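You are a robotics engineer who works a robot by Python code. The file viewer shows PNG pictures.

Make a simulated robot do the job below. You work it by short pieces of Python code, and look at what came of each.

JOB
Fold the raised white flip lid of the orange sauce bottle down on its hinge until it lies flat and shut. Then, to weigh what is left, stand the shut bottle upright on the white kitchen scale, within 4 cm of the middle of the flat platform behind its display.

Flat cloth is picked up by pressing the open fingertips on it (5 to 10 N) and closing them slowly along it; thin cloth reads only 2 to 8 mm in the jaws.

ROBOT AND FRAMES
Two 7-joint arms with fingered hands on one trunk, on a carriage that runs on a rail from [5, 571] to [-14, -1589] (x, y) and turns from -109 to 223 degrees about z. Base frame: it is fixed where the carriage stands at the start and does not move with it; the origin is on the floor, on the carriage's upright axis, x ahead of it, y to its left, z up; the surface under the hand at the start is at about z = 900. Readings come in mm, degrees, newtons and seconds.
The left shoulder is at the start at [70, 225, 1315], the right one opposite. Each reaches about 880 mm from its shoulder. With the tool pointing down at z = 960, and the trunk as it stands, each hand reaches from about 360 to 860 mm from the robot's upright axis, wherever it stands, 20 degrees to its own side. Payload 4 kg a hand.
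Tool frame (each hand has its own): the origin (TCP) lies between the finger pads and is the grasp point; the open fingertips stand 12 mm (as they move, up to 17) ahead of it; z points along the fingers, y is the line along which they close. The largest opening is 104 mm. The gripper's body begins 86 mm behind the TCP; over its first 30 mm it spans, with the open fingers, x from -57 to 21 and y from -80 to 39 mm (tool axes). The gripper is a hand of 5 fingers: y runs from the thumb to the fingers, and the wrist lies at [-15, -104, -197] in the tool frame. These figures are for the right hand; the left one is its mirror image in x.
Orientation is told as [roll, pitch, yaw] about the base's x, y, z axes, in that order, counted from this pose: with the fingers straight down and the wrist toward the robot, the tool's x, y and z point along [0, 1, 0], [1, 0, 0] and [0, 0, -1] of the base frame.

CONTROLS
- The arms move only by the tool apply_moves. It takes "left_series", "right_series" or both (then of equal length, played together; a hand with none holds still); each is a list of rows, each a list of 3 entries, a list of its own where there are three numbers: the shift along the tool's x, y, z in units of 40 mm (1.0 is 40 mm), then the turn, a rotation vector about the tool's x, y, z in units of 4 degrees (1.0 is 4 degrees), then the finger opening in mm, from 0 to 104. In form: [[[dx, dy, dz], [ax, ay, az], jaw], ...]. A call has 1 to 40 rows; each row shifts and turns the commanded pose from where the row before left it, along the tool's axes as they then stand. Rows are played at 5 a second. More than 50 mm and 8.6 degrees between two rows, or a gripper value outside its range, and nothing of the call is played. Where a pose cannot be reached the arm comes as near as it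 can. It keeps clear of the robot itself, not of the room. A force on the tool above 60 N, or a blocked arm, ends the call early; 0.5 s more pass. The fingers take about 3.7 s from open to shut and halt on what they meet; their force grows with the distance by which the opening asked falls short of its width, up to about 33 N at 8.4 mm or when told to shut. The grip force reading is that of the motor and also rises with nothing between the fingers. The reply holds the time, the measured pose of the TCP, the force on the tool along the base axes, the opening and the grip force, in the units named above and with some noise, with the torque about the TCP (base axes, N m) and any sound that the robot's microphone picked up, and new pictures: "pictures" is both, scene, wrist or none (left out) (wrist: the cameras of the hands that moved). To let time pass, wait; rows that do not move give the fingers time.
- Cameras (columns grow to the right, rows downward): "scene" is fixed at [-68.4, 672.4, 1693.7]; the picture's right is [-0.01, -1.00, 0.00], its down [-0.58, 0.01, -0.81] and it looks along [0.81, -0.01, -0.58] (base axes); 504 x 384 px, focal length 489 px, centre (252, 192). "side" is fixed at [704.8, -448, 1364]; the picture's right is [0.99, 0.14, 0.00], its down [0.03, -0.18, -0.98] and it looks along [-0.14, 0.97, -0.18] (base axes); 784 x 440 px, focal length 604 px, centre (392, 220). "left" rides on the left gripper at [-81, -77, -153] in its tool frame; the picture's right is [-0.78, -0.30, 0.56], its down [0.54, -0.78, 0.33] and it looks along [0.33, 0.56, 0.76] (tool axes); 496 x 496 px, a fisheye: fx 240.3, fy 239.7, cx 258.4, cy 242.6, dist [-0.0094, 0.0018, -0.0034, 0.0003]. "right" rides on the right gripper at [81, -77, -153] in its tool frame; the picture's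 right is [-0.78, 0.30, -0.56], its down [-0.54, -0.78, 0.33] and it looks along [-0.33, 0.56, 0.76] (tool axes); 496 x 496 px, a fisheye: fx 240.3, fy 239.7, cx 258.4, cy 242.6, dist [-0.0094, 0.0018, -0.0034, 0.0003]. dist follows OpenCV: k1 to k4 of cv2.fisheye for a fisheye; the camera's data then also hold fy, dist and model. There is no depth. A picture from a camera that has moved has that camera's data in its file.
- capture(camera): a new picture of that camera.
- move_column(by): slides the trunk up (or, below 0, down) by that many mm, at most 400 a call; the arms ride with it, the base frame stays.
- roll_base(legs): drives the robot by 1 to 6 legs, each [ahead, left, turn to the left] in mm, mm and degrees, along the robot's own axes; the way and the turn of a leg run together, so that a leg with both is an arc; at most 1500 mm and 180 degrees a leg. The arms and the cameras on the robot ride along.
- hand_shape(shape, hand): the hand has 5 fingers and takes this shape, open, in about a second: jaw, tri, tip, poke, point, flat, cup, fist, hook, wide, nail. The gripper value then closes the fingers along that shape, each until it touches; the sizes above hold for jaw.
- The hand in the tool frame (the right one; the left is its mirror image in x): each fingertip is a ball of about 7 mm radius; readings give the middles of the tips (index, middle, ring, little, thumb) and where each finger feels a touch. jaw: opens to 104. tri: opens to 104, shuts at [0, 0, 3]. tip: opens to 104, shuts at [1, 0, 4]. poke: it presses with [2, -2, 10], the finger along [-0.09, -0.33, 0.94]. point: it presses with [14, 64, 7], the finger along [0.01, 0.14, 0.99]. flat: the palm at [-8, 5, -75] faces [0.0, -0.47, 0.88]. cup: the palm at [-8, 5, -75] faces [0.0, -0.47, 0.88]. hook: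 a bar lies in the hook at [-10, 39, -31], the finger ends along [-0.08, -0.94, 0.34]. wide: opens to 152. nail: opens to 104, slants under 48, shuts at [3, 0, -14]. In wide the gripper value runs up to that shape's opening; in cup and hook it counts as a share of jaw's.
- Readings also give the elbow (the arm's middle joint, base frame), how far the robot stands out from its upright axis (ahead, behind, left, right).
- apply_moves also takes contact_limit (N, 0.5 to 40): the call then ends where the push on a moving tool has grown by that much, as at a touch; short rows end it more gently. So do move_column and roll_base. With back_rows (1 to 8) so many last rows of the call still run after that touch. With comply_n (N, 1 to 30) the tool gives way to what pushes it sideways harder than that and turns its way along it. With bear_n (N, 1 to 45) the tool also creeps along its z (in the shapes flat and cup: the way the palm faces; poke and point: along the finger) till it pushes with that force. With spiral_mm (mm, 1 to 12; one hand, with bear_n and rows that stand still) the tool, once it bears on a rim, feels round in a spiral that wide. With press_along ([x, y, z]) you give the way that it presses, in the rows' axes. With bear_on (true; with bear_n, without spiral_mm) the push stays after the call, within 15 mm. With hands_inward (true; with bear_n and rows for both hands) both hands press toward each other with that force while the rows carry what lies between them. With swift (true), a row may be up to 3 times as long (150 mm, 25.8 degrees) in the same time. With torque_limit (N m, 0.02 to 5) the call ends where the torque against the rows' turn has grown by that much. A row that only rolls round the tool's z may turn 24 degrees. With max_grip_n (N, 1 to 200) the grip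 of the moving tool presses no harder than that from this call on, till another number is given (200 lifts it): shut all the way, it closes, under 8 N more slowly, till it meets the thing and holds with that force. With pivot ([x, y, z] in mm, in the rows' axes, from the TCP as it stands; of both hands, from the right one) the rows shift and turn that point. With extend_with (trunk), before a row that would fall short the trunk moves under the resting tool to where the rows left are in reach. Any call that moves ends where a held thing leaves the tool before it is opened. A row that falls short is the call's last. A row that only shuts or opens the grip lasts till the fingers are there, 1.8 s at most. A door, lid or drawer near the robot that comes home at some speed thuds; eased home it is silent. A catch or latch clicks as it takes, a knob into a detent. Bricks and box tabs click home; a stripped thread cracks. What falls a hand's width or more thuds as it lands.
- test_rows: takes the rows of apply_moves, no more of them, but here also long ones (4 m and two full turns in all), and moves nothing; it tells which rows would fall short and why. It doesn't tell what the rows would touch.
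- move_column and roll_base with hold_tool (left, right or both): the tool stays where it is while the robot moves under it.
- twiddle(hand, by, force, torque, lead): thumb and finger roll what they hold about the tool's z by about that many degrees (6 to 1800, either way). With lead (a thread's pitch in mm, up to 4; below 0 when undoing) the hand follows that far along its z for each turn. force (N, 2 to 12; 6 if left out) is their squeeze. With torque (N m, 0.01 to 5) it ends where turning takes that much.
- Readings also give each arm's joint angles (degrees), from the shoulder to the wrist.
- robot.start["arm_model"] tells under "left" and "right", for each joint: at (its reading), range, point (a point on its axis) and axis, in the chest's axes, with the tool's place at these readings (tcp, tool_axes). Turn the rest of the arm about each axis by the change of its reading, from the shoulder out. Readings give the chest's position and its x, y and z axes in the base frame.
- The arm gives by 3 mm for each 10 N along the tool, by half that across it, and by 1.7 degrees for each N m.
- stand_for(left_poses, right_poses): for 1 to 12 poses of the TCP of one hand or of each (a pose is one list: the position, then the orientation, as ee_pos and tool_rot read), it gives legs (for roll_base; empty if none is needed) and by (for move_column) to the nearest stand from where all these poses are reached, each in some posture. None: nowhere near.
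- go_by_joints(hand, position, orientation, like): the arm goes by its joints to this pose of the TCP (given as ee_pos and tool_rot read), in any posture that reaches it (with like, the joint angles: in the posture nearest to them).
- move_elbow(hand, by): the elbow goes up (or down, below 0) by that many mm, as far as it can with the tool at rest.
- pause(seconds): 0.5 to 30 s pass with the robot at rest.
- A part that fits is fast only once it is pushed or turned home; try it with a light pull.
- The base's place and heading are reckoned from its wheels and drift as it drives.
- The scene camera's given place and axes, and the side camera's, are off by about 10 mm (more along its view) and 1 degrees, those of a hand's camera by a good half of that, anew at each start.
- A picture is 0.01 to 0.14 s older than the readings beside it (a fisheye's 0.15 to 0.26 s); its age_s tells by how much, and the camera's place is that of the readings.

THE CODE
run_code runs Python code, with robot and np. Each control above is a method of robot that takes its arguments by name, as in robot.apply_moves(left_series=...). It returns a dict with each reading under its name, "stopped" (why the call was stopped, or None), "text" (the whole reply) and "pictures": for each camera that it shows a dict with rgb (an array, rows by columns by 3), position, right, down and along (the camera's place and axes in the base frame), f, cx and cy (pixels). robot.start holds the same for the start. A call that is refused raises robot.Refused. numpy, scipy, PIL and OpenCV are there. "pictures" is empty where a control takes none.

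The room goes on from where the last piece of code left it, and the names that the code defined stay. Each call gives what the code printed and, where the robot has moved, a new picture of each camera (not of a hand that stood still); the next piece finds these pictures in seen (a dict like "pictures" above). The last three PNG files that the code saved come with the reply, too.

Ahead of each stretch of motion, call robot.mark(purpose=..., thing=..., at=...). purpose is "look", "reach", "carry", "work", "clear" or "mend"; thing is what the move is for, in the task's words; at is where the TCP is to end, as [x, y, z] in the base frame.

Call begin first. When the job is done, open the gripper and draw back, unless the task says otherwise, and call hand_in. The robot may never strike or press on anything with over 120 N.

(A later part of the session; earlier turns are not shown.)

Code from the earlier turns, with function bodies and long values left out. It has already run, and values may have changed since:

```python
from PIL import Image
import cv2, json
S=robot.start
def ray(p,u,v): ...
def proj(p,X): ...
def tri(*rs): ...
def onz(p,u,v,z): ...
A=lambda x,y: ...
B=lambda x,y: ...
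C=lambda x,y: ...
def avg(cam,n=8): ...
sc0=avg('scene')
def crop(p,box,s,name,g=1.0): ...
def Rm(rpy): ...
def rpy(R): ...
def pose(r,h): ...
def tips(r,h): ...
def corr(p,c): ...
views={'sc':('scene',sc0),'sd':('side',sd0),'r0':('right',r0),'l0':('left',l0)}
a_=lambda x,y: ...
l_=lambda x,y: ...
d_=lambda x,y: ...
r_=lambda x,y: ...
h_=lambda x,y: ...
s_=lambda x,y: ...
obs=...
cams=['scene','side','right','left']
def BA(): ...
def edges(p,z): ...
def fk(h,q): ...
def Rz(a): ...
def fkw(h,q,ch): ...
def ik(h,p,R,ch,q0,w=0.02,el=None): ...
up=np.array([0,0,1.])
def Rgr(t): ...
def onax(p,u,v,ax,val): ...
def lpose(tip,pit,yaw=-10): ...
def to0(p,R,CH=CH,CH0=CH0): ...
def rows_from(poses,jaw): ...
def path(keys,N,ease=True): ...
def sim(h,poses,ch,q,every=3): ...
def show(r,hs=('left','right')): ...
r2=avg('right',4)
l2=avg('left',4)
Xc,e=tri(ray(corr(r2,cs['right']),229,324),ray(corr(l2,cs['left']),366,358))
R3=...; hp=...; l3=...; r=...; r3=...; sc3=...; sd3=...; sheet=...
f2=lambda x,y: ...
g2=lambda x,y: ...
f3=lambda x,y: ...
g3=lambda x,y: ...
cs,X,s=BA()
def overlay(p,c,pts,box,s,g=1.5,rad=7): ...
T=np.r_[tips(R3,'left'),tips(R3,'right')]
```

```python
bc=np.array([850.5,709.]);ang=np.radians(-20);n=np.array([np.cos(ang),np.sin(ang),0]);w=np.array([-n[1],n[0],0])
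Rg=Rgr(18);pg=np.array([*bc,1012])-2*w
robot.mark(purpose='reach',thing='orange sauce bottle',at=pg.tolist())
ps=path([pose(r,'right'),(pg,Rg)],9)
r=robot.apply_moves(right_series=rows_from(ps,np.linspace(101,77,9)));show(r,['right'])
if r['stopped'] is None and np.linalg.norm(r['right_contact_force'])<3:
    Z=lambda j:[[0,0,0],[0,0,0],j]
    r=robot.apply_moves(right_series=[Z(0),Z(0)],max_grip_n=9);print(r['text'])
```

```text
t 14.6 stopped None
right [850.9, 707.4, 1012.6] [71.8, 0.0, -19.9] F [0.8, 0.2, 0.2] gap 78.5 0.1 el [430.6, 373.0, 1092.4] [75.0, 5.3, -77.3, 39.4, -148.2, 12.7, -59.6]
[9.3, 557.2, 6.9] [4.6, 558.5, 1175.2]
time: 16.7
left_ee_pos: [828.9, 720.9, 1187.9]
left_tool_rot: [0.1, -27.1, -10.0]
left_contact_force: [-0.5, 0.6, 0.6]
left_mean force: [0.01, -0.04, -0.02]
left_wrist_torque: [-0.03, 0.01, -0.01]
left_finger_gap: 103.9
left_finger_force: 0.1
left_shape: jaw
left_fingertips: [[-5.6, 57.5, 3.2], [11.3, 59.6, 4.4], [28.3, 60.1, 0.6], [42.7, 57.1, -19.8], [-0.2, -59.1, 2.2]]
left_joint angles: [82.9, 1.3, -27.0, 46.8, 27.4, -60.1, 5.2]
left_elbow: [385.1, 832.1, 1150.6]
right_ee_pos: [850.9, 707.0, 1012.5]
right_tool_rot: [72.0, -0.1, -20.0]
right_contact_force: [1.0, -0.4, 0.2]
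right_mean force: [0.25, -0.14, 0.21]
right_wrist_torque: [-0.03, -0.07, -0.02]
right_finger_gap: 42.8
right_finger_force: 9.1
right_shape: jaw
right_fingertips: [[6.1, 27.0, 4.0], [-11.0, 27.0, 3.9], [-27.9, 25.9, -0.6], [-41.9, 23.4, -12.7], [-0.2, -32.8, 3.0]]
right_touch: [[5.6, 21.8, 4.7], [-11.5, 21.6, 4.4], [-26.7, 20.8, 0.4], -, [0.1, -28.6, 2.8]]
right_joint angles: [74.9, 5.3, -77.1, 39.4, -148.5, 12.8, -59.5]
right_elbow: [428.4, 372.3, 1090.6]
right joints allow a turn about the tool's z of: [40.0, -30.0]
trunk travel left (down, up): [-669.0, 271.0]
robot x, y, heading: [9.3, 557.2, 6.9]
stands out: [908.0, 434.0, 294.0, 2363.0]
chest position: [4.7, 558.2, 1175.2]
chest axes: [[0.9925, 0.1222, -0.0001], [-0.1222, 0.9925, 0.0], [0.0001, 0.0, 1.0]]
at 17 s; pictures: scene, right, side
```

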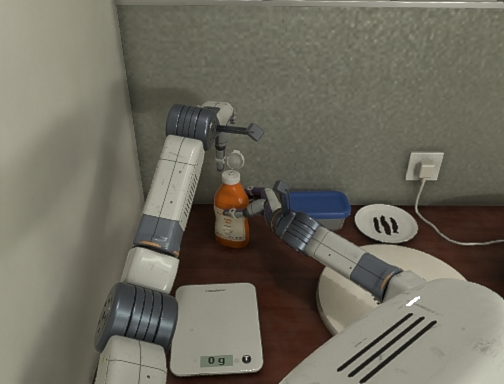

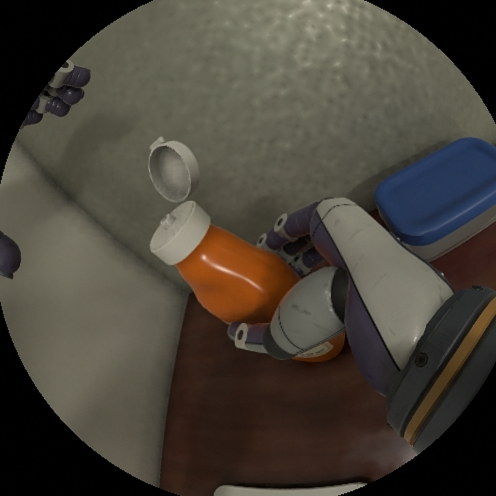

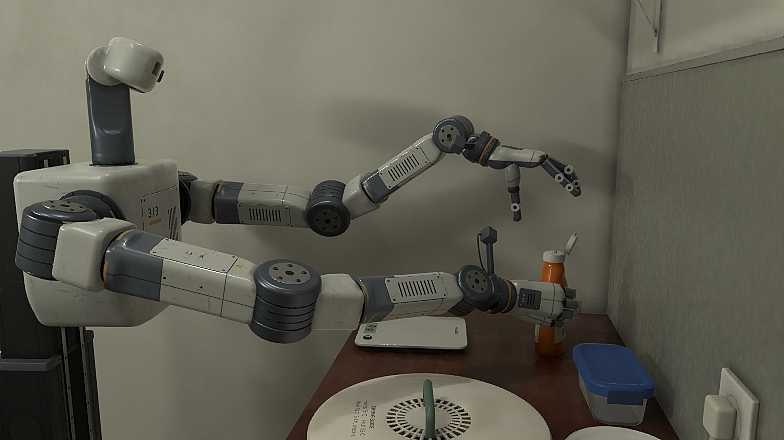

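```python
robot.mark(purpose='reach',thing='white flip lid',at=[848,712,1095])
r=robot.hand_shape(shape='point',hand='left');show(r);print(r['left_fingertips'])
r4=avg('right',4);l4=avg('left',4);sd4=avg('side',4);sc4=avg('scene',4);R4=r
def lidmodel(c,az,th,Rr=20.5,T=9.,hz=0.5):
    a=np.radians(az);n=np.array([np.cos(a),np.sin(a),0]);w=np.array([-n[1],n[0],0]);t=np.linspace(0,2*np.pi,40)[:,None]
    H=c+Rr*n+hz*up;th=np.radians(th);u=-n*np.cos(th)+up*np.sin(th);m=n*np.sin(th)+up*np.cos(th)
    ring=H+u*Rr+Rr*(u*np.cos(t)+w*np.sin(t))
    return np.r_[c+Rr*(n*np.cos(t)+w*np.sin(t)),ring,ring+m*T]
M=lidmodel(X['captop'],-20,112)
def ov(p,c,M,Xp,h,s,rad=0.01):
    u,v=proj(corr(p,cs[c]),Xp)[0].round().astype(int);print('origin',u-h,v-h,s)
    return overlay(p,c,M,(u-h,v-h,u+h,v+h),s,rad=rad)
sheet([ov(r4,'right',M,hp,80,4),ov(l4,'left',M,hp,64,5),ov(sd4,'side',M,hp,32,10),ov(sc4,'scene',M,hp,32,10)],'a.png')
```

```text
t 18.3 stopped None
left [828.9, 720.8, 1187.9] [0.1, -27.1, -10.0] F [0.6, 0.5, -0.2] gap 0.1 0.1 el [385.1, 832.1, 1150.6] [82.9, 1.3, -27.0, 46.8, 27.4, -60.1, 5.3]
right [851.1, 706.9, 1012.5] [72.0, -0.1, -20.0] F [0.4, -0.2, 0.4] gap 42.1 8.9 el [428.4, 372.3, 1090.6] [74.9, 5.3, -77.1, 39.4, -148.6, 12.9, -59.5]
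   right_touch : [[6.4, 21.9, 4.8], [-11.0, 21.7, 4.4], [-27.7, 20.4, 1.5], None, [-0.1, -28.5, 2.7]]
[9.3, 557.2, 6.9] [4.7, 558.2, 1175.2]
[[-14.5, 66.5, -0.5], [9.5, -6.5, -55.3], [24.5, -10.0, -59.5], [37.7, -10.0, -61.4], [-18.7, 32.7, -26.5]]
origin 96 119 4
origin 252 240 5
origin 533 219 10
origin 201 136 10
at 18 s; pictures: scene, left, side, a.png
```

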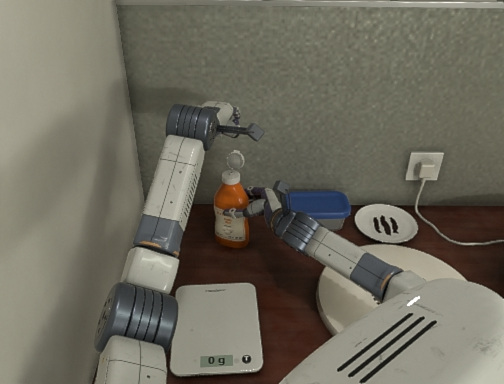

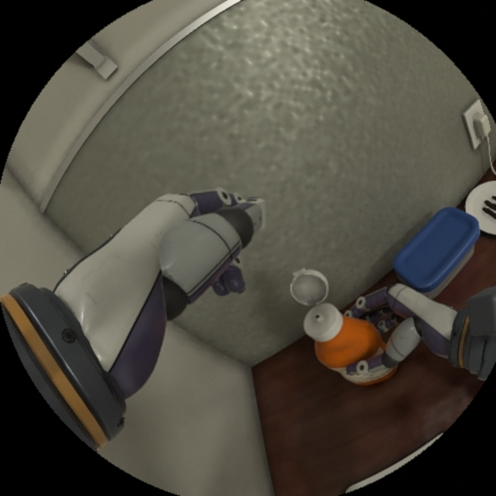

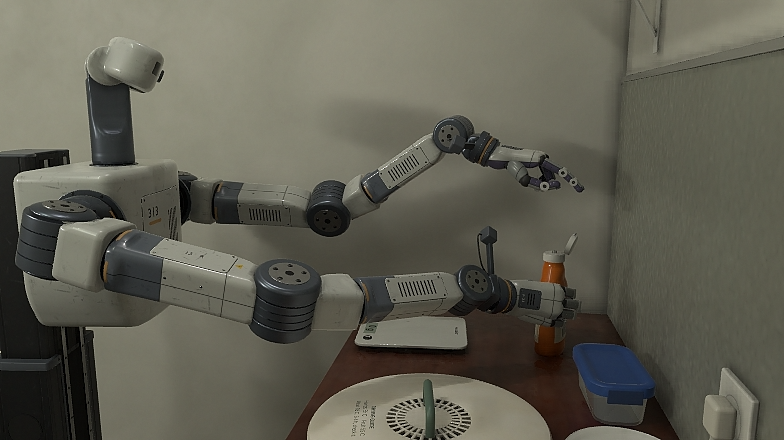

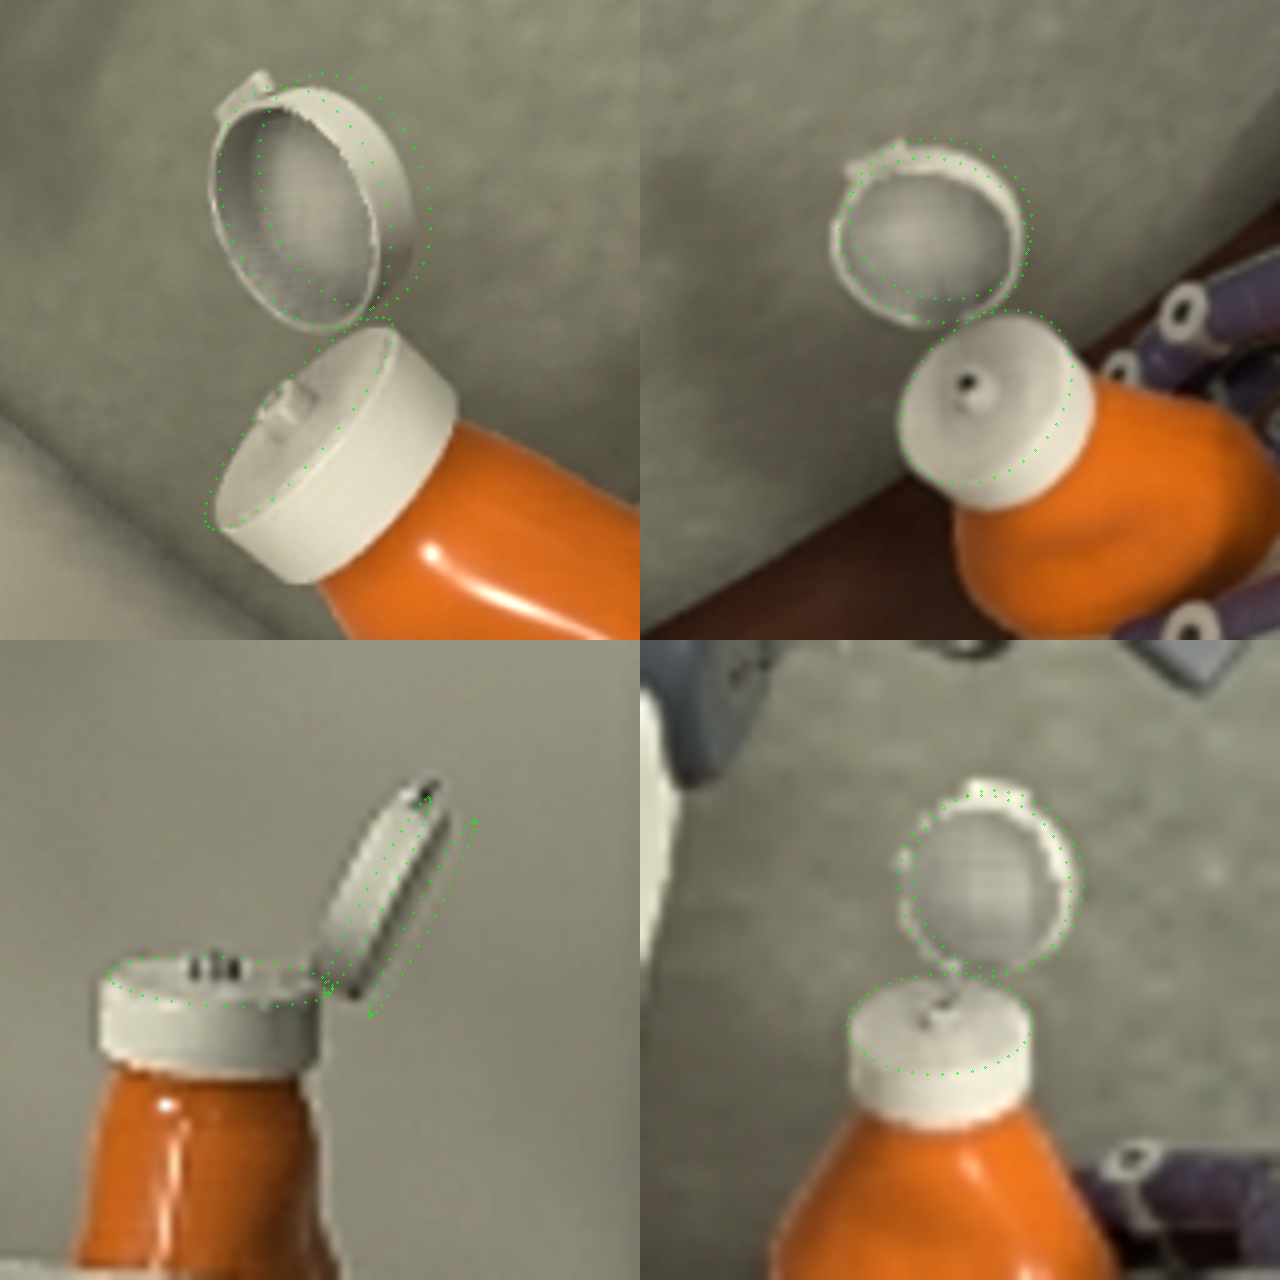

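```python
cc=np.array([849.7,709.3,1096.]);H=cc+19.7*n+0.3*up
TIP=np.array(r['left_fingertips'][0])
hf=lambda a,b:H+a*n+b*up
def ball(th,u=30.5,m=15.5):
    t=np.radians(th);return hf(-u*np.cos(t)+m*np.sin(t),u*np.sin(t)+m*np.cos(t))
YW=-14
appr=path([pose(r,'left'),lpose(hf(37,62),16,YW),lpose(hf(38,28),15,YW)],9)
sw=[lpose(hf(*ab),pt,YW) for ab,pt in[((38,28),15),((32,29.5),15),((25,32),15),((18,34),15),((11,35),14.5),((4,34.6),14)]]+[lpose(ball(t),2+t/6,YW) for t in(60,50,40,30,21,13)]
q=sim('left',appr+sw[1:]+[lpose(ball(0)-8*up,2,YW)],[4.7,558.2,1175.2,7.0],r['left_joint angles'],2)
pr,Rr=pose(r,'right');rc=pr+Rr@np.array([85,-84,-163])
print([round(np.linalg.norm(p+R@np.array([-85,-84,-163])-rc)) for p,R in appr+sw])
print(robot.test_rows(left_series=rows_from(appr+sw[1:]+[lpose(ball(0)-8*up,2,YW)],104))['text'])
```

```text
0 [ 83.   1. -27.  47.  27. -60.   5.] 0.0 [ 384.  830. 1150.]
2 [ 85.  -0. -27.  41.  29. -60.   2.] 0.0 [ 386.  822. 1164.]
4 [ 90.  -3. -26.  28.  32. -58.  -4.] 0.0 [ 387.  806. 1192.]
6 [ 97.  -7. -23.   7.  36. -52. -13.] 1.5 [ 382.  780. 1237.]
8 [ 96.  -7. -23.   7.  36. -51. -14.] 0.6 [ 383.  780. 1227.]
10 [ 96.  -7. -23.   5.  36. -51. -15.] 3.5 [ 383.  779. 1231.]
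12 [ 97.  -7. -23.   5.  37. -53. -15.] 12.4 [ 382.  782. 1236.]
14 [ 98.  -7. -24.   5.  38. -57. -15.] 19.3 [ 381.  784. 1240.]
16 [ 99.  -6. -26.   5.  38. -61. -14.] 18.4 [ 380.  785. 1246.]
18 [100.  -6. -27.   5.  38. -65. -14.] 17.7 [ 379.  785. 1249.]
20 [100.  -6. -28.   5.  39. -67. -13.] 16.2 [ 379.  785. 1250.]
21 [ 99.  -6. -29.   5.  39. -68. -13.] 15.3 [ 380.  785. 1245.]
[170, 168, 165, 160, 154, 147, 139, 128, 119, 114, 114, 117, 122, 127, 132, 136, 142, 147, 150, 153, 154, 154]
every row is in reach
left fingertips at the last pose, as now bent (base frame): [[839.0, 714.0, 1103.0], [772.0, 755.0, 1154.0], [773.0, 771.0, 1158.0], [775.0, 784.0, 1160.0], [805.0, 718.0, 1128.0]]
at 18 s; pictures: scene, side
```

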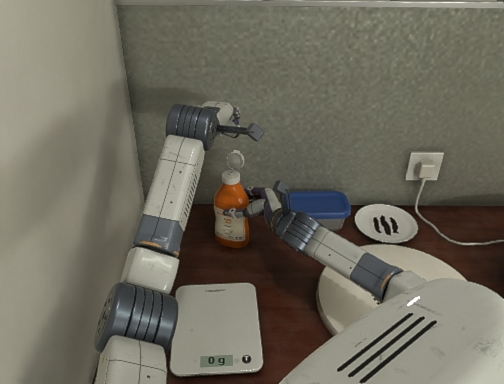

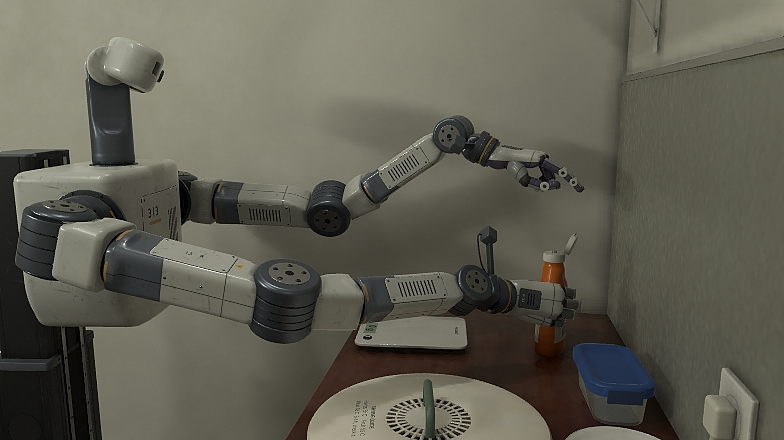

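```python
appr=path([pose(r,'left'),lpose(hf(35,60),22,YW),lpose(hf(39,28),20,YW)],9)
sw=[lpose(hf(*ab),pt,YW) for ab,pt in[((39,28),20),((32,29.5),19),((25,32),18),((18,34),16.5),((11,35),15),((4,34.6),13.5)]]+[lpose(ball(t),3+t/6.7,YW) for t in(60,50,40,30,21,13)]
q=sim('left',appr+sw[1:]+[lpose(ball(0)-8*up,4,YW)],[4.7,558.2,1175.2,7.0],r['left_joint angles'],2)
r=robot.apply_moves(left_series=rows_from(appr,104));show(r);print(tips(r,'left')[0],hf(39,28),r['left_fingertips'])
def look(name='a.png'):
    global cur
    cur={c:avg(c,3) for c in cams}
    T=tips(r,'left')[[0,4]];hq=cc+[8,-3,14]
    sheet([ov(cur['right'],'right',T,hq,107,3,7),ov(cur['left'],'left',T,hq,64,5,7),ov(cur['side'],'side',T,hq,40,8,7),ov(cur['scene'],'scene',T,hq,40,8,7)],name)
look()
```

```text
0 [ 83.   1. -27.  47.  27. -60.   5.] 0.0 [ 384.  830. 1150.]
2 [ 83.   1. -27.  44.  29. -59.   3.] 0.0 [ 385.  827. 1153.]
4 [ 84.  -0. -26.  38.  31. -57.  -1.] 0.0 [ 385.  821. 1157.]
6 [ 84.  -1. -26.  33.  33. -55.  -5.] 0.0 [ 386.  814. 1160.]
8 [ 84.  -2. -26.  30.  33. -54.  -6.] 0.0 [ 386.  810. 1158.]
10 [ 83.  -1. -26.  32.  33. -56.  -5.] 0.0 [ 386.  814. 1152.]
12 [ 83.  -0. -27.  36.  33. -62.  -4.] 0.0 [ 385.  822. 1150.]
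14 [ 83.   1. -27.  39.  33. -67.  -3.] 0.0 [ 384.  827. 1151.]
16 [ 84.   1. -27.  40.  33. -71.  -3.] 0.0 [ 384.  830. 1154.]
18 [ 84.   2. -27.  40.  34. -75.  -2.] 0.0 [ 384.  832. 1157.]
20 [ 84.   2. -28.  40.  34. -77.  -2.] 0.0 [ 384.  832. 1159.]
21 [ 83.   2. -28.  42.  34. -78.  -2.] 0.0 [ 383.  835. 1148.]
t 20.6 stopped None
left [848.1, 719.7, 1100.1] [-0.2, -19.9, -13.9] F [0.2, 0.1, 0.5] gap 0.1 0.1 el [384.8, 813.5, 1159.1] [84.9, -1.4, -30.5, 28.4, 37.4, -52.6, -5.6]
right [851.2, 706.9, 1012.5] [72.0, -0.1, -20.0] F [0.9, -0.1, -0.2] gap 41.9 8.5 el [432.5, 371.1, 1091.0] [75.0, 5.3, -77.2, 39.5, -148.4, 13.0, -59.5]
   right_touch : [[6.3, 22.2, 4.0], [-11.5, 20.3, 3.9], [-27.2, 19.6, 1.2], None, [-0.1, -27.8, 3.4]]
[9.3, 557.2, 6.9] [4.5, 557.3, 1172.7]
[ 902.22  691.78 1122.13] [ 904.86  689.22 1124.3 ] [[-14.1, 63.2, -0.5], [9.9, -7.3, -57.0], [25.0, -9.9, -63.2], [36.7, -10.2, -66.7], [-17.2, 31.1, -26.9]]
origin 52 93 3
origin 198 206 5
origin 519 206 8
origin 192 127 8
at 21 s; pictures: scene, left, side, a.png
```

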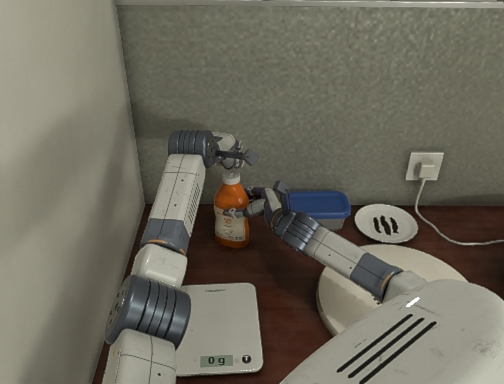

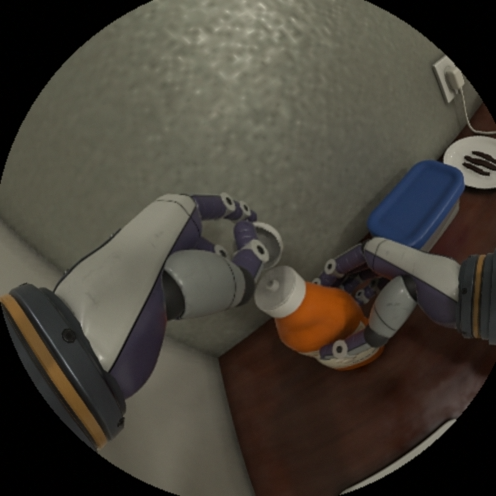

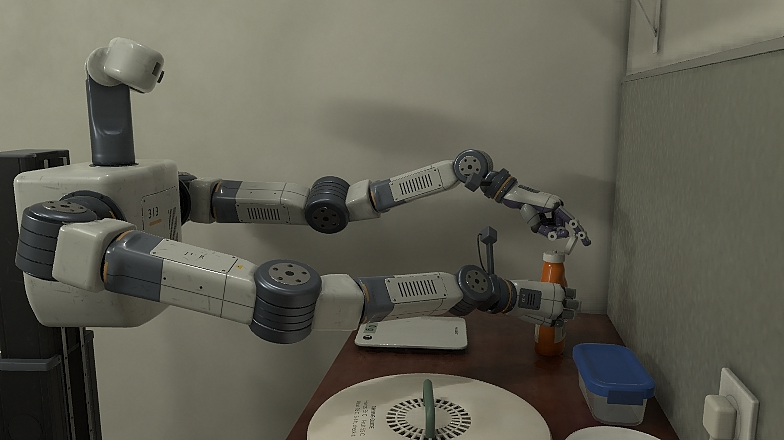

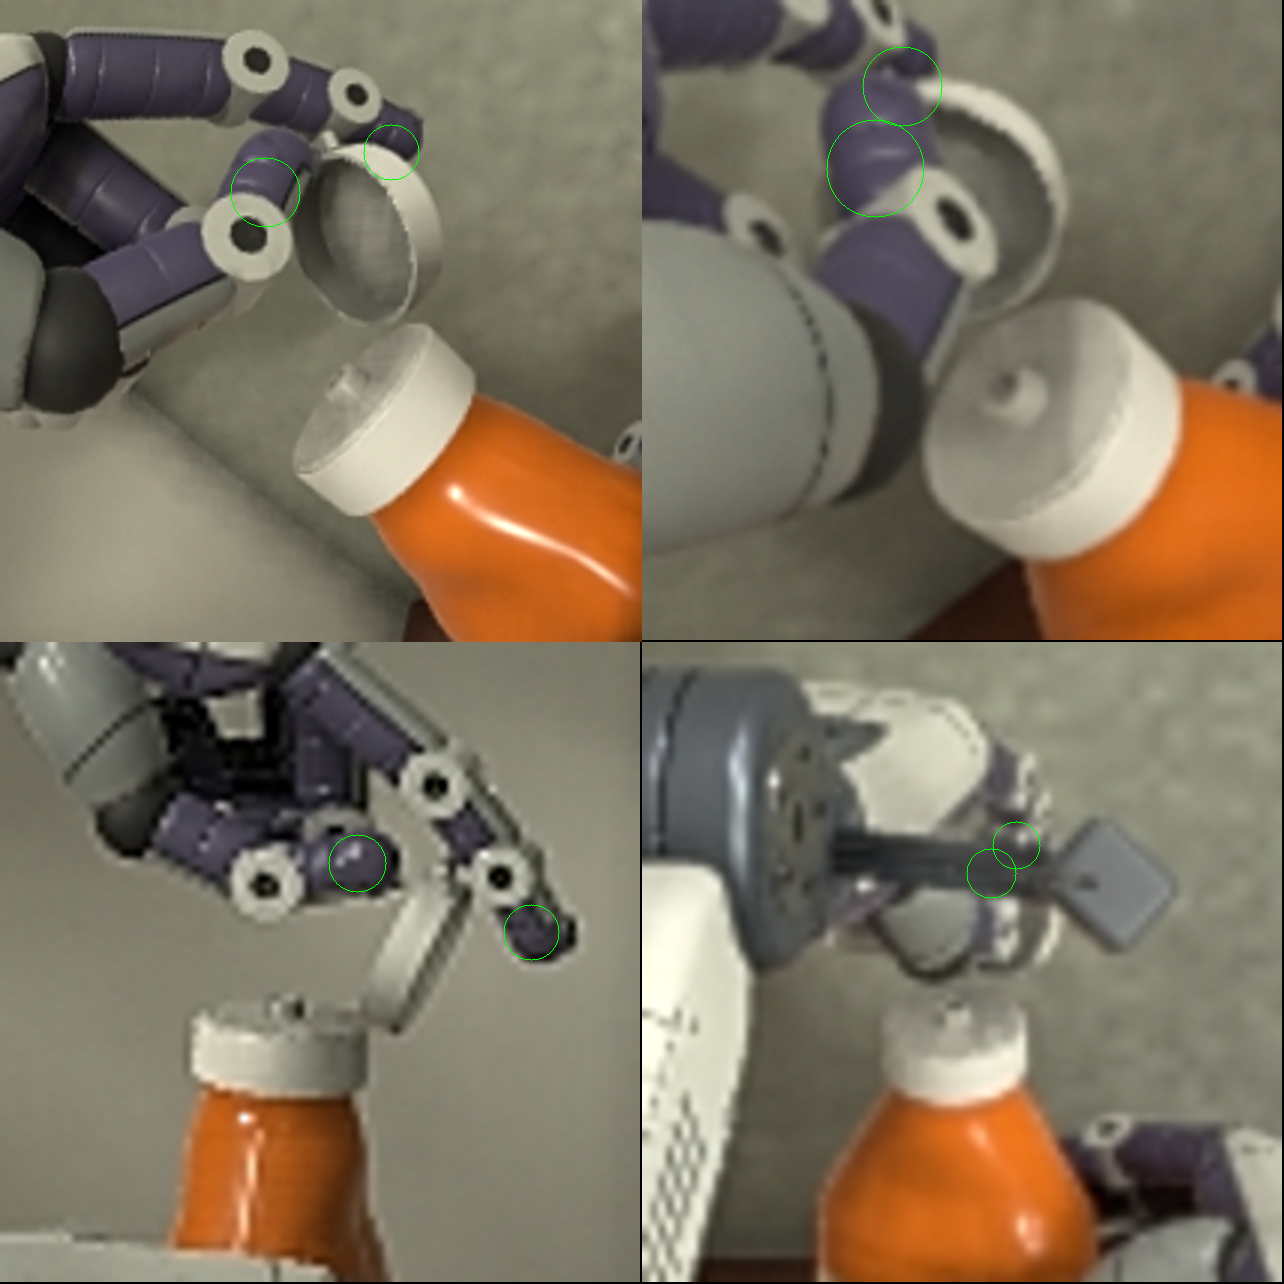

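```python
TIP=np.array(r['left_fingertips'][0])
sw=[pose(r,'left')]+[lpose(hf(*ab),pt,YW) for ab,pt in[((31,29),19),((25,32),18),((18,34),16.5),((11,35),15),((4,34.6),13.5)]]+[lpose(ball(t),3+t/6.7,YW) for t in(60,50,40,30,22,15)]
robot.mark(purpose='work',thing='white flip lid',at=lpose(ball(0),5,YW)[0].tolist())
r=robot.apply_moves(left_series=rows_from(sw,104),contact_limit=6);show(r);print(tips(r,'left')[0],ball(15),r['left_fingertips'])
look()
```

```text
t 23.9 stopped None
left [787.3, 738.7, 1112.4] [0.3, -5.7, -13.7] F [0.3, -0.2, 0.7] gap 0.1 0.0 el [383.5, 834.4, 1161.2] [85.6, 2.2, -31.8, 38.2, 37.3, -75.1, -1.3]
right [851.1, 706.9, 1012.4] [72.0, -0.1, -20.0] F [0.2, -0.3, 0.3] gap 41.6 8.8 el [432.5, 371.1, 1091.0] [75.0, 5.3, -77.2, 39.5, -148.4, 12.9, -59.5]
   right_touch : [[6.1, 21.8, 4.2], [-11.4, 21.1, 3.4], [-26.7, 20.2, 0.2], None, [-0.4, -28.4, 3.2]]
[9.3, 557.2, 6.9] [4.4, 557.4, 1172.7]
[ 845.02  710.11 1119.1 ] [ 844.3   711.27 1119.17] [[-14.1, 63.2, -0.5], [9.9, -7.3, -57.0], [25.0, -9.9, -63.2], [36.7, -10.2, -66.7], [-17.2, 31.1, -26.9]]
origin 52 92 3
origin 189 152 5
origin 519 206 8
origin 192 127 8
at 24 s; pictures: scene, left, side, a.png
```

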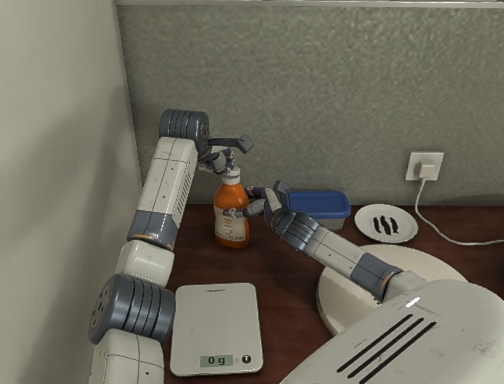

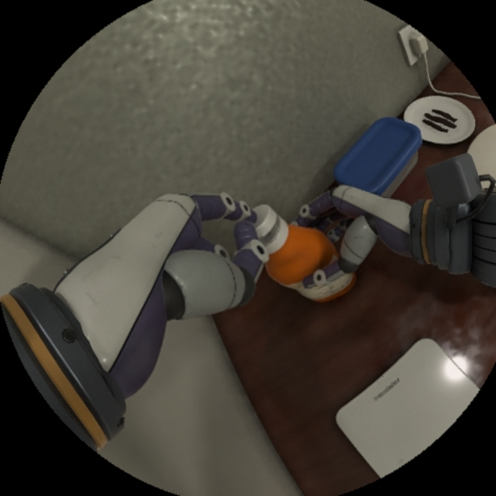

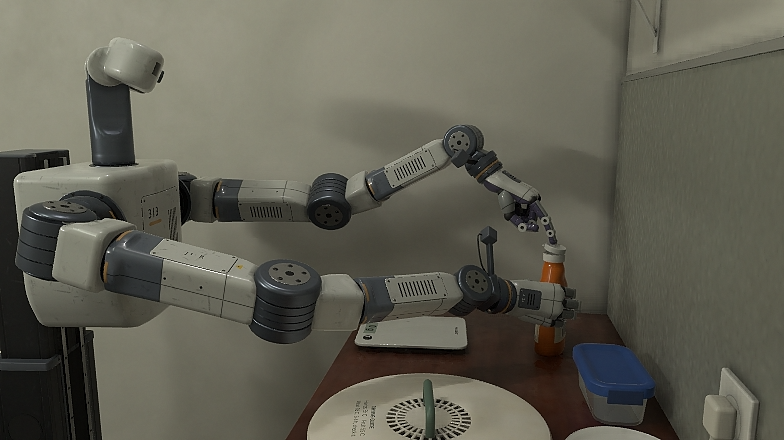

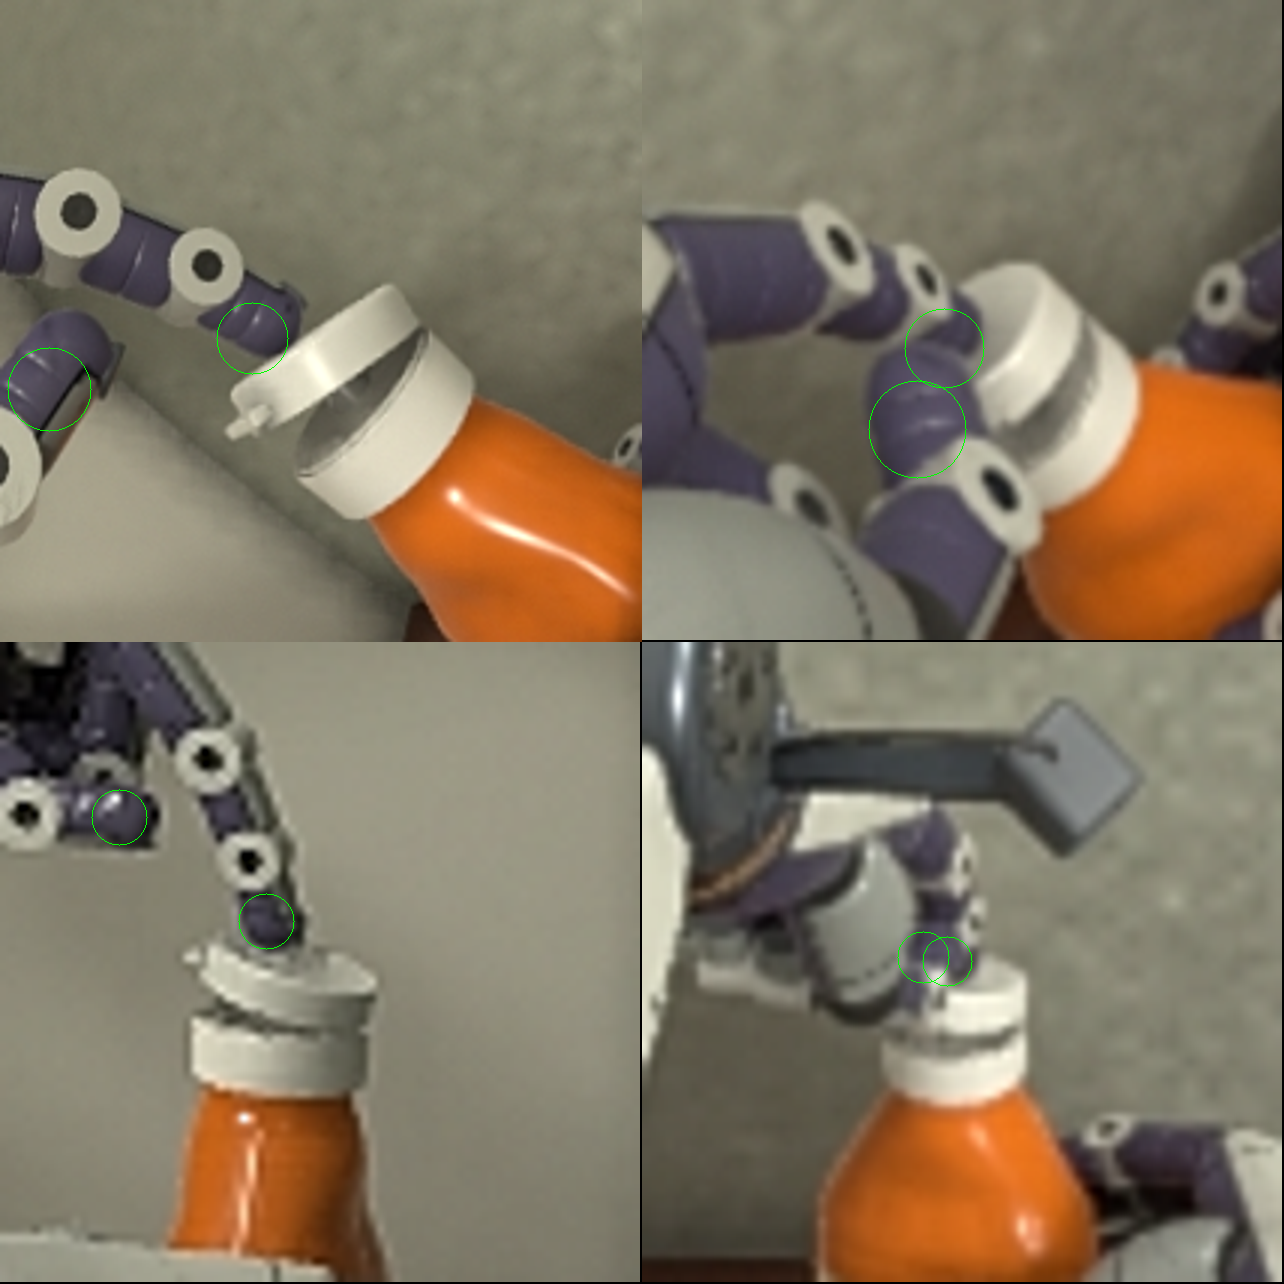

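```python
pp=[pose(r,'left')]+[lpose(ball(t),5,YW) for t in(10,5,0)]+[lpose(ball(0)-k*up*1.2-k*0.3*n,5,YW) for k in range(1,7)]
r=robot.apply_moves(left_series=rows_from(pp,104),contact_limit=14);show(r);print(tips(r,'left')[0],ball(0),r['left_fingertips'])
look()
```

```text
t 26.2 stopped None
left [780.2, 743.3, 1102.1] [-0.2, -5.5, -14.3] F [0.6, -0.1, 6.4] gap 0.1 0.1 el [382.6, 842.4, 1147.0] [83.0, 3.7, -31.5, 42.7, 37.6, -76.3, -0.8]
right [850.7, 707.0, 1012.7] [72.0, -0.1, -20.0] F [1.0, -0.6, 0.1] gap 42.4 9.4 el [433.0, 372.9, 1090.1] [75.1, 5.3, -77.3, 39.3, -148.3, 12.8, -59.5]
   left_touch : [[-14.3, 64.1, 4.6], None, None, None, None]
   right_touch : [[4.7, 22.3, 4.3], [-10.6, 21.8, 3.8], [-26.1, 21.1, 1.7], None, [-0.2, -28.1, 3.1]]
   heard : click
[9.3, 557.3, 6.9] [5.0, 557.7, 1173.5]
[ 839.62  714.02 1109.29] [ 839.55  712.99 1111.8 ] [[-13.7, 65.2, -0.9], [9.9, -7.3, -57.0], [25.0, -9.9, -63.2], [36.7, -10.2, -66.7], [-17.2, 31.1, -26.9]]
origin 53 92 3
origin 179 141 5
origin 519 206 8
origin 192 127 8
at 26 s; pictures: scene, left, side, a.png
```

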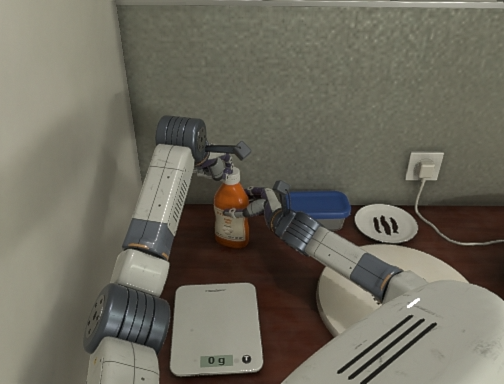

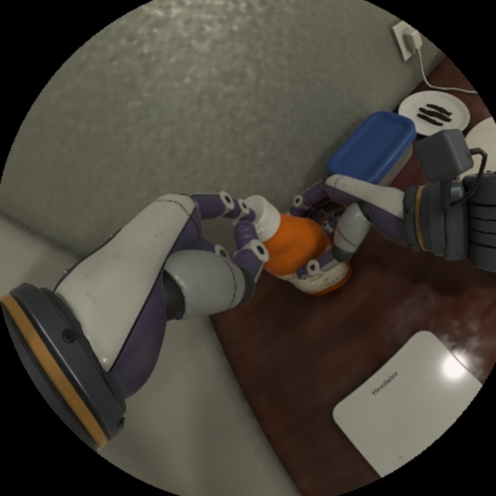

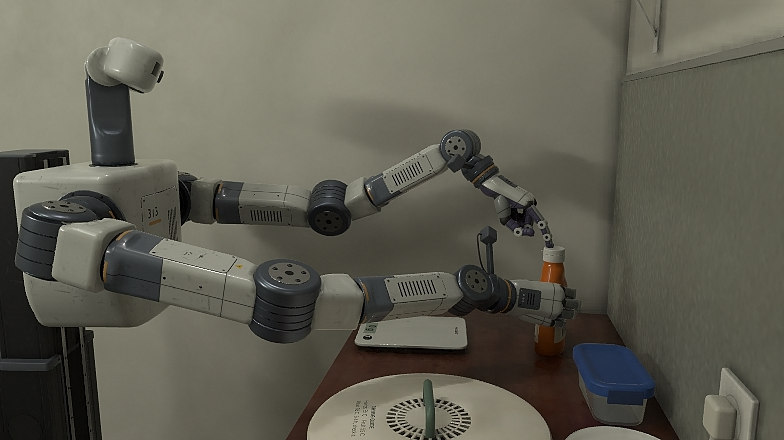

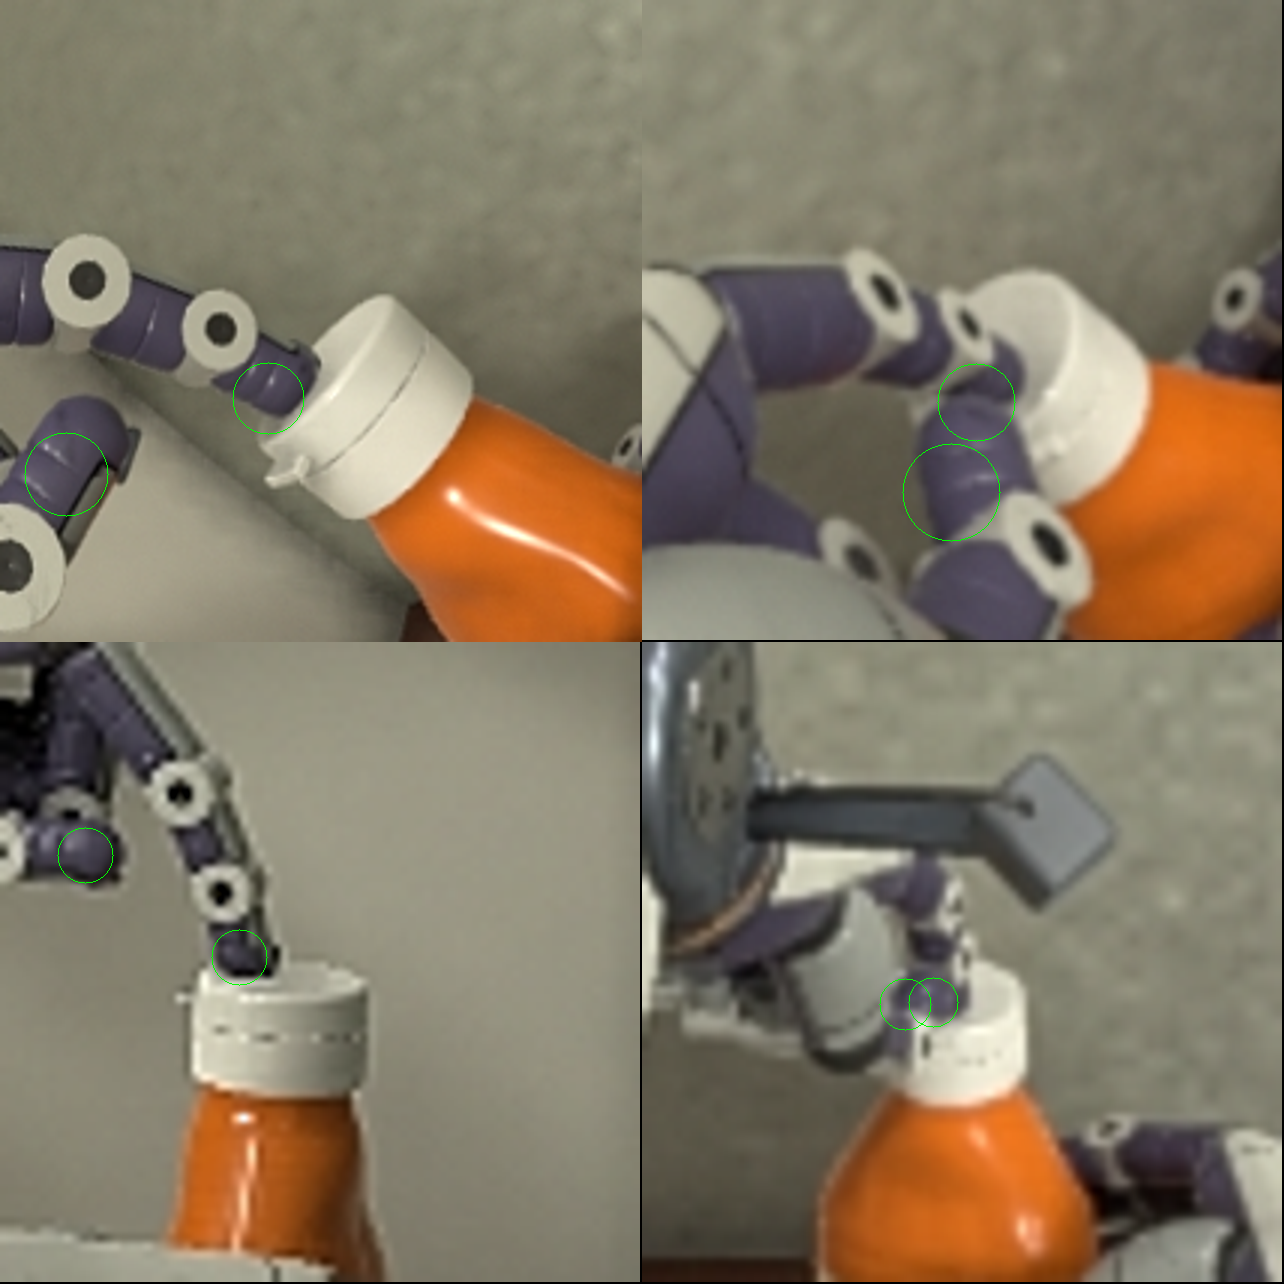

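```python
p0,Ra=pose(r,'left')
cl=path([(p0,Ra),(p0+[0,0,35],Ra),lpose([850,700,1310],25,YW)],10)
q=sim('left',cl,[4.7,558.2,1174,7.0],r['left_joint angles'],2)
el=fkw('left',q,[4.7,558.2,1174,7.0])[2][3]
if el[1]<855:
    robot.mark(purpose='clear',thing='white flip lid',at=cl[-1][0].tolist())
    r=robot.apply_moves(left_series=rows_from(cl,104));show(r);look()
scC=corr(sc0,cs['scene']);zs=X['disp'][2]
cor=np.array([onz(scC,*C(*u),zs) for u in [(182,108),(738,84),(800,712),(134,745)]]);dtop=onz(scC,*C(466,600),zs)
print(cor,cor.mean(0),dtop,(dtop+cor[:2].mean(0))/2)
```

```text
0 [ 83.   4. -31.  43.  38. -76.  -1.] 0.0 [ 382.  844. 1148.]
2 [ 87.   3. -31.  39.  38. -77.  -2.] 0.0 [ 384.  839. 1172.]
4 [ 89.   4. -30.  42.  38. -77.  -1.] 0.0 [ 383.  843. 1185.]
6 [ 92.   4. -29.  43.  38. -75.   0.] 0.0 [ 382.  843. 1201.]
8 [ 94.   3. -28.  42.  37. -71.   0.] 0.0 [ 381.  840. 1214.]
10 [ 95.   3. -28.  42.  37. -69.   0.] 0.0 [ 381.  837. 1221.]
t 28.7 stopped None
left [800.9, 726.2, 1278.5] [-0.1, -24.2, -14.1] F [0.6, -0.2, 0.2] gap 96.3 0.1 el [381.7, 832.5, 1221.2] [95.4, 1.7, -26.9, 39.7, 36.4, -68.6, -0.6]
right [851.0, 707.1, 1012.6] [72.0, -0.1, -20.0] F [0.6, 0.0, 0.1] gap 42.4 8.9 el [429.9, 370.2, 1092.2] [75.1, 5.3, -77.2, 39.5, -148.3, 12.9, -59.5]
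   right_touch : [[5.3, 21.1, 3.3], [-10.8, 20.9, 4.5], [-26.4, 19.8, 1.5], None, [-0.8, -27.9, 2.6]]
[9.3, 557.2, 6.9] [5.0, 558.4, 1173.3]
origin 53 92 3
origin 275 254 5
origin 519 206 8
origin 192 127 8
[[682.54 826.45 921.21]
 [691.72 655.61 921.21]
 [469.73 643.18 921.21]
 [461.33 812.81 921.21]] [576.33 734.51 921.21] [504.16 730.57 921.21] [595.64 735.8  921.21]
at 29 s; pictures: scene, left, side, a.png
```

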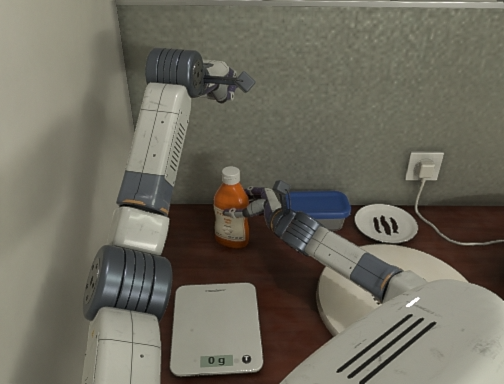

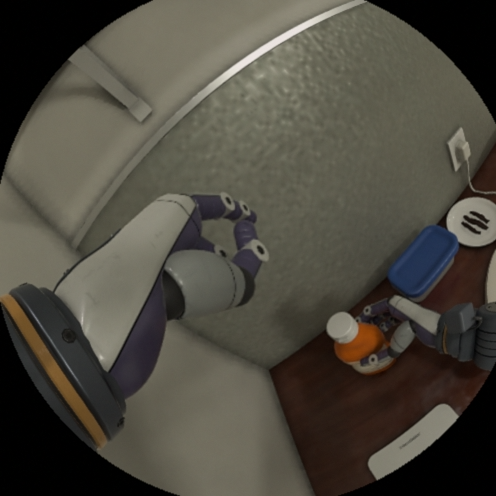

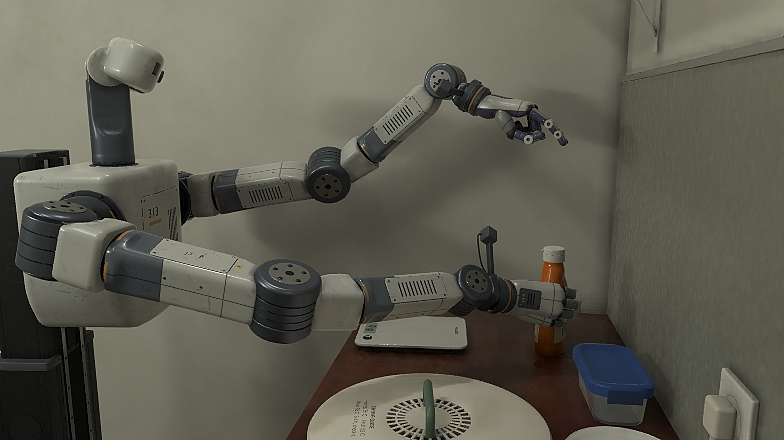

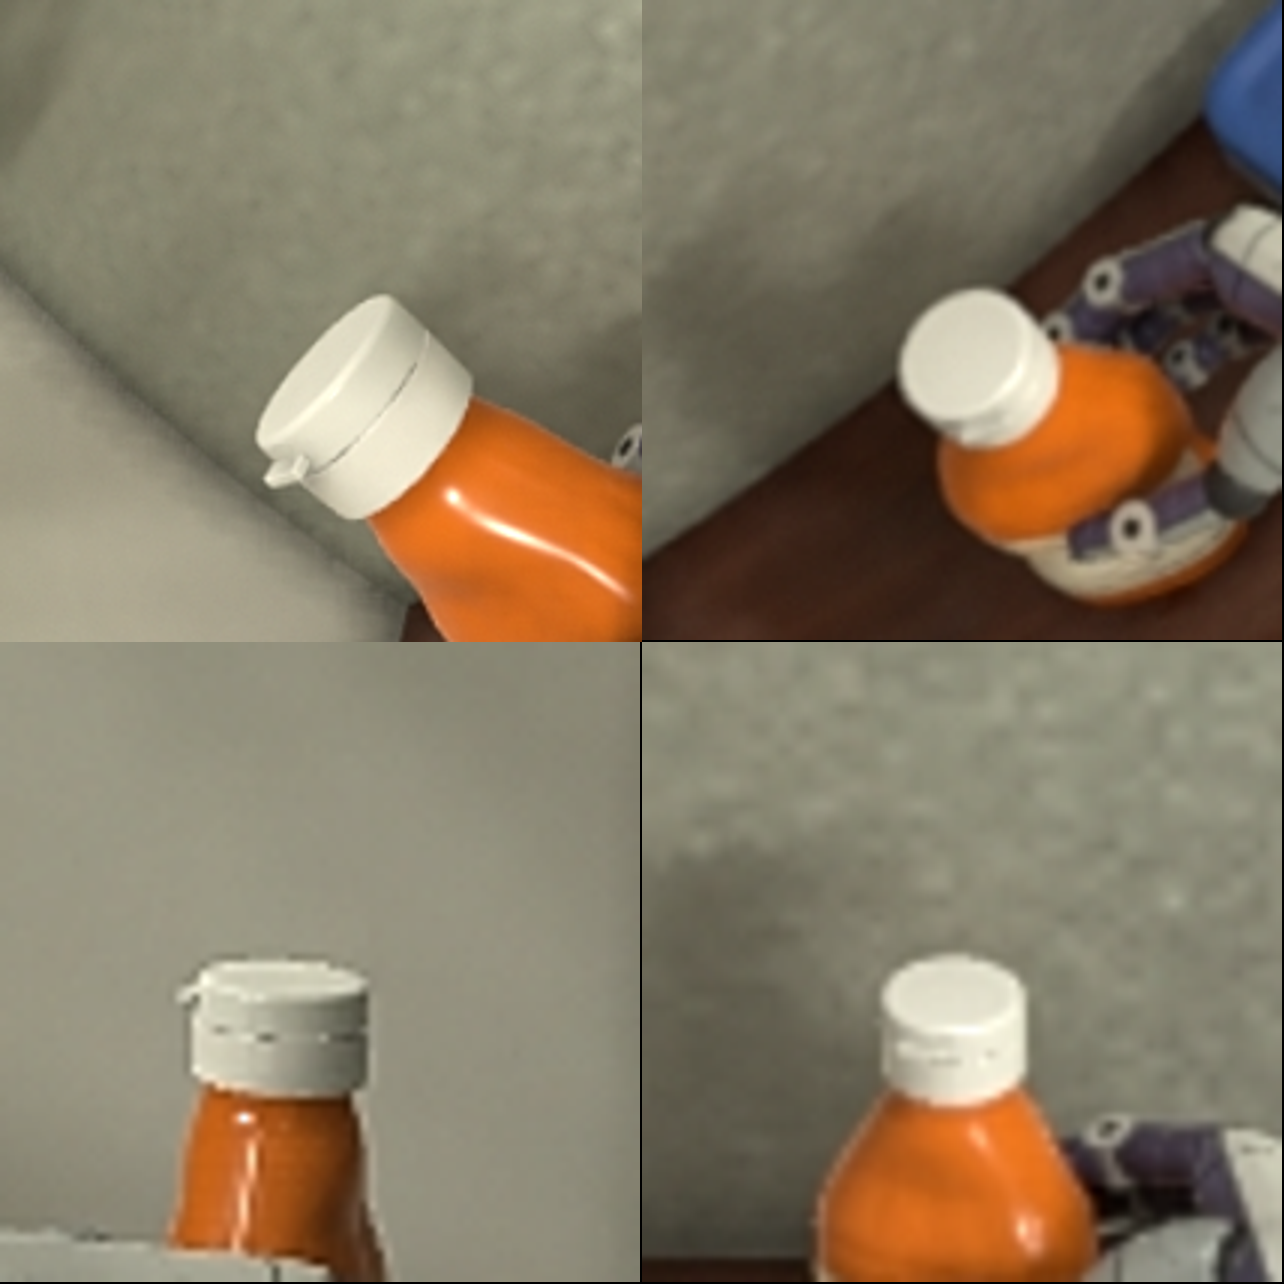

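```python
p0,Ra=pose(r,'right');off=p0-np.array([*cc[:2],p0[2]]);M=Rz(25)
pt=np.array([595,736,p0[2]+21.5])+M@off;Rs=M@Ra
ca=path([(p0,Ra),(p0+[-8,0,32],Ra),(p0+[-90,9,55],Rz(9)@Ra),(pt+[18,-2,28],Rs),(pt+[0,0,9],Rs)],17)
rows=rows_from(ca,0);t=robot.test_rows(right_series=rows)['text'];print(t)
if t.startswith('every row'):
    robot.mark(purpose='carry',thing='orange sauce bottle',at=pt.tolist())
    r=robot.apply_moves(right_series=[Z(0)]+rows,max_grip_n=16);show(r,['right']);print(pt)
    cur={c:avg(c,3) for c in cams}
    sheet([crop(cur['side'],(330,210,490,370),4,'t.jpg',1.5),crop(cur['scene'],(140,220,300,380),4,'t.jpg',1.4)],'a.png')
```

```text
every row is in reach
right fingertips at the last pose, as now bent (base frame): [[623.0, 741.0, 1047.0], [623.0, 736.0, 1032.0], [623.0, 728.0, 1018.0], [620.0, 711.0, 1007.0], [562.0, 733.0, 1043.0]]
t 32.8 stopped None
right [597.4, 732.9, 1043.4] [71.9, 0.2, 4.8] F [-0.9, -0.9, -5.6] gap 40.5 16.1 el [406.8, 230.8, 1070.9] [69.7, 29.4, -77.9, 99.4, -149.9, 26.0, -56.7]
   right_touch : [[6.3, 22.1, 3.7], [-11.5, 20.9, 3.9], [-26.8, 19.6, 0.5], None, [-0.6, -28.3, 3.5]]
[9.3, 557.2, 6.9] [5.0, 558.0, 1174.2]
[ 597.11  734.56 1034.1 ]
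at 33 s; pictures: scene, right, side, a.png
```

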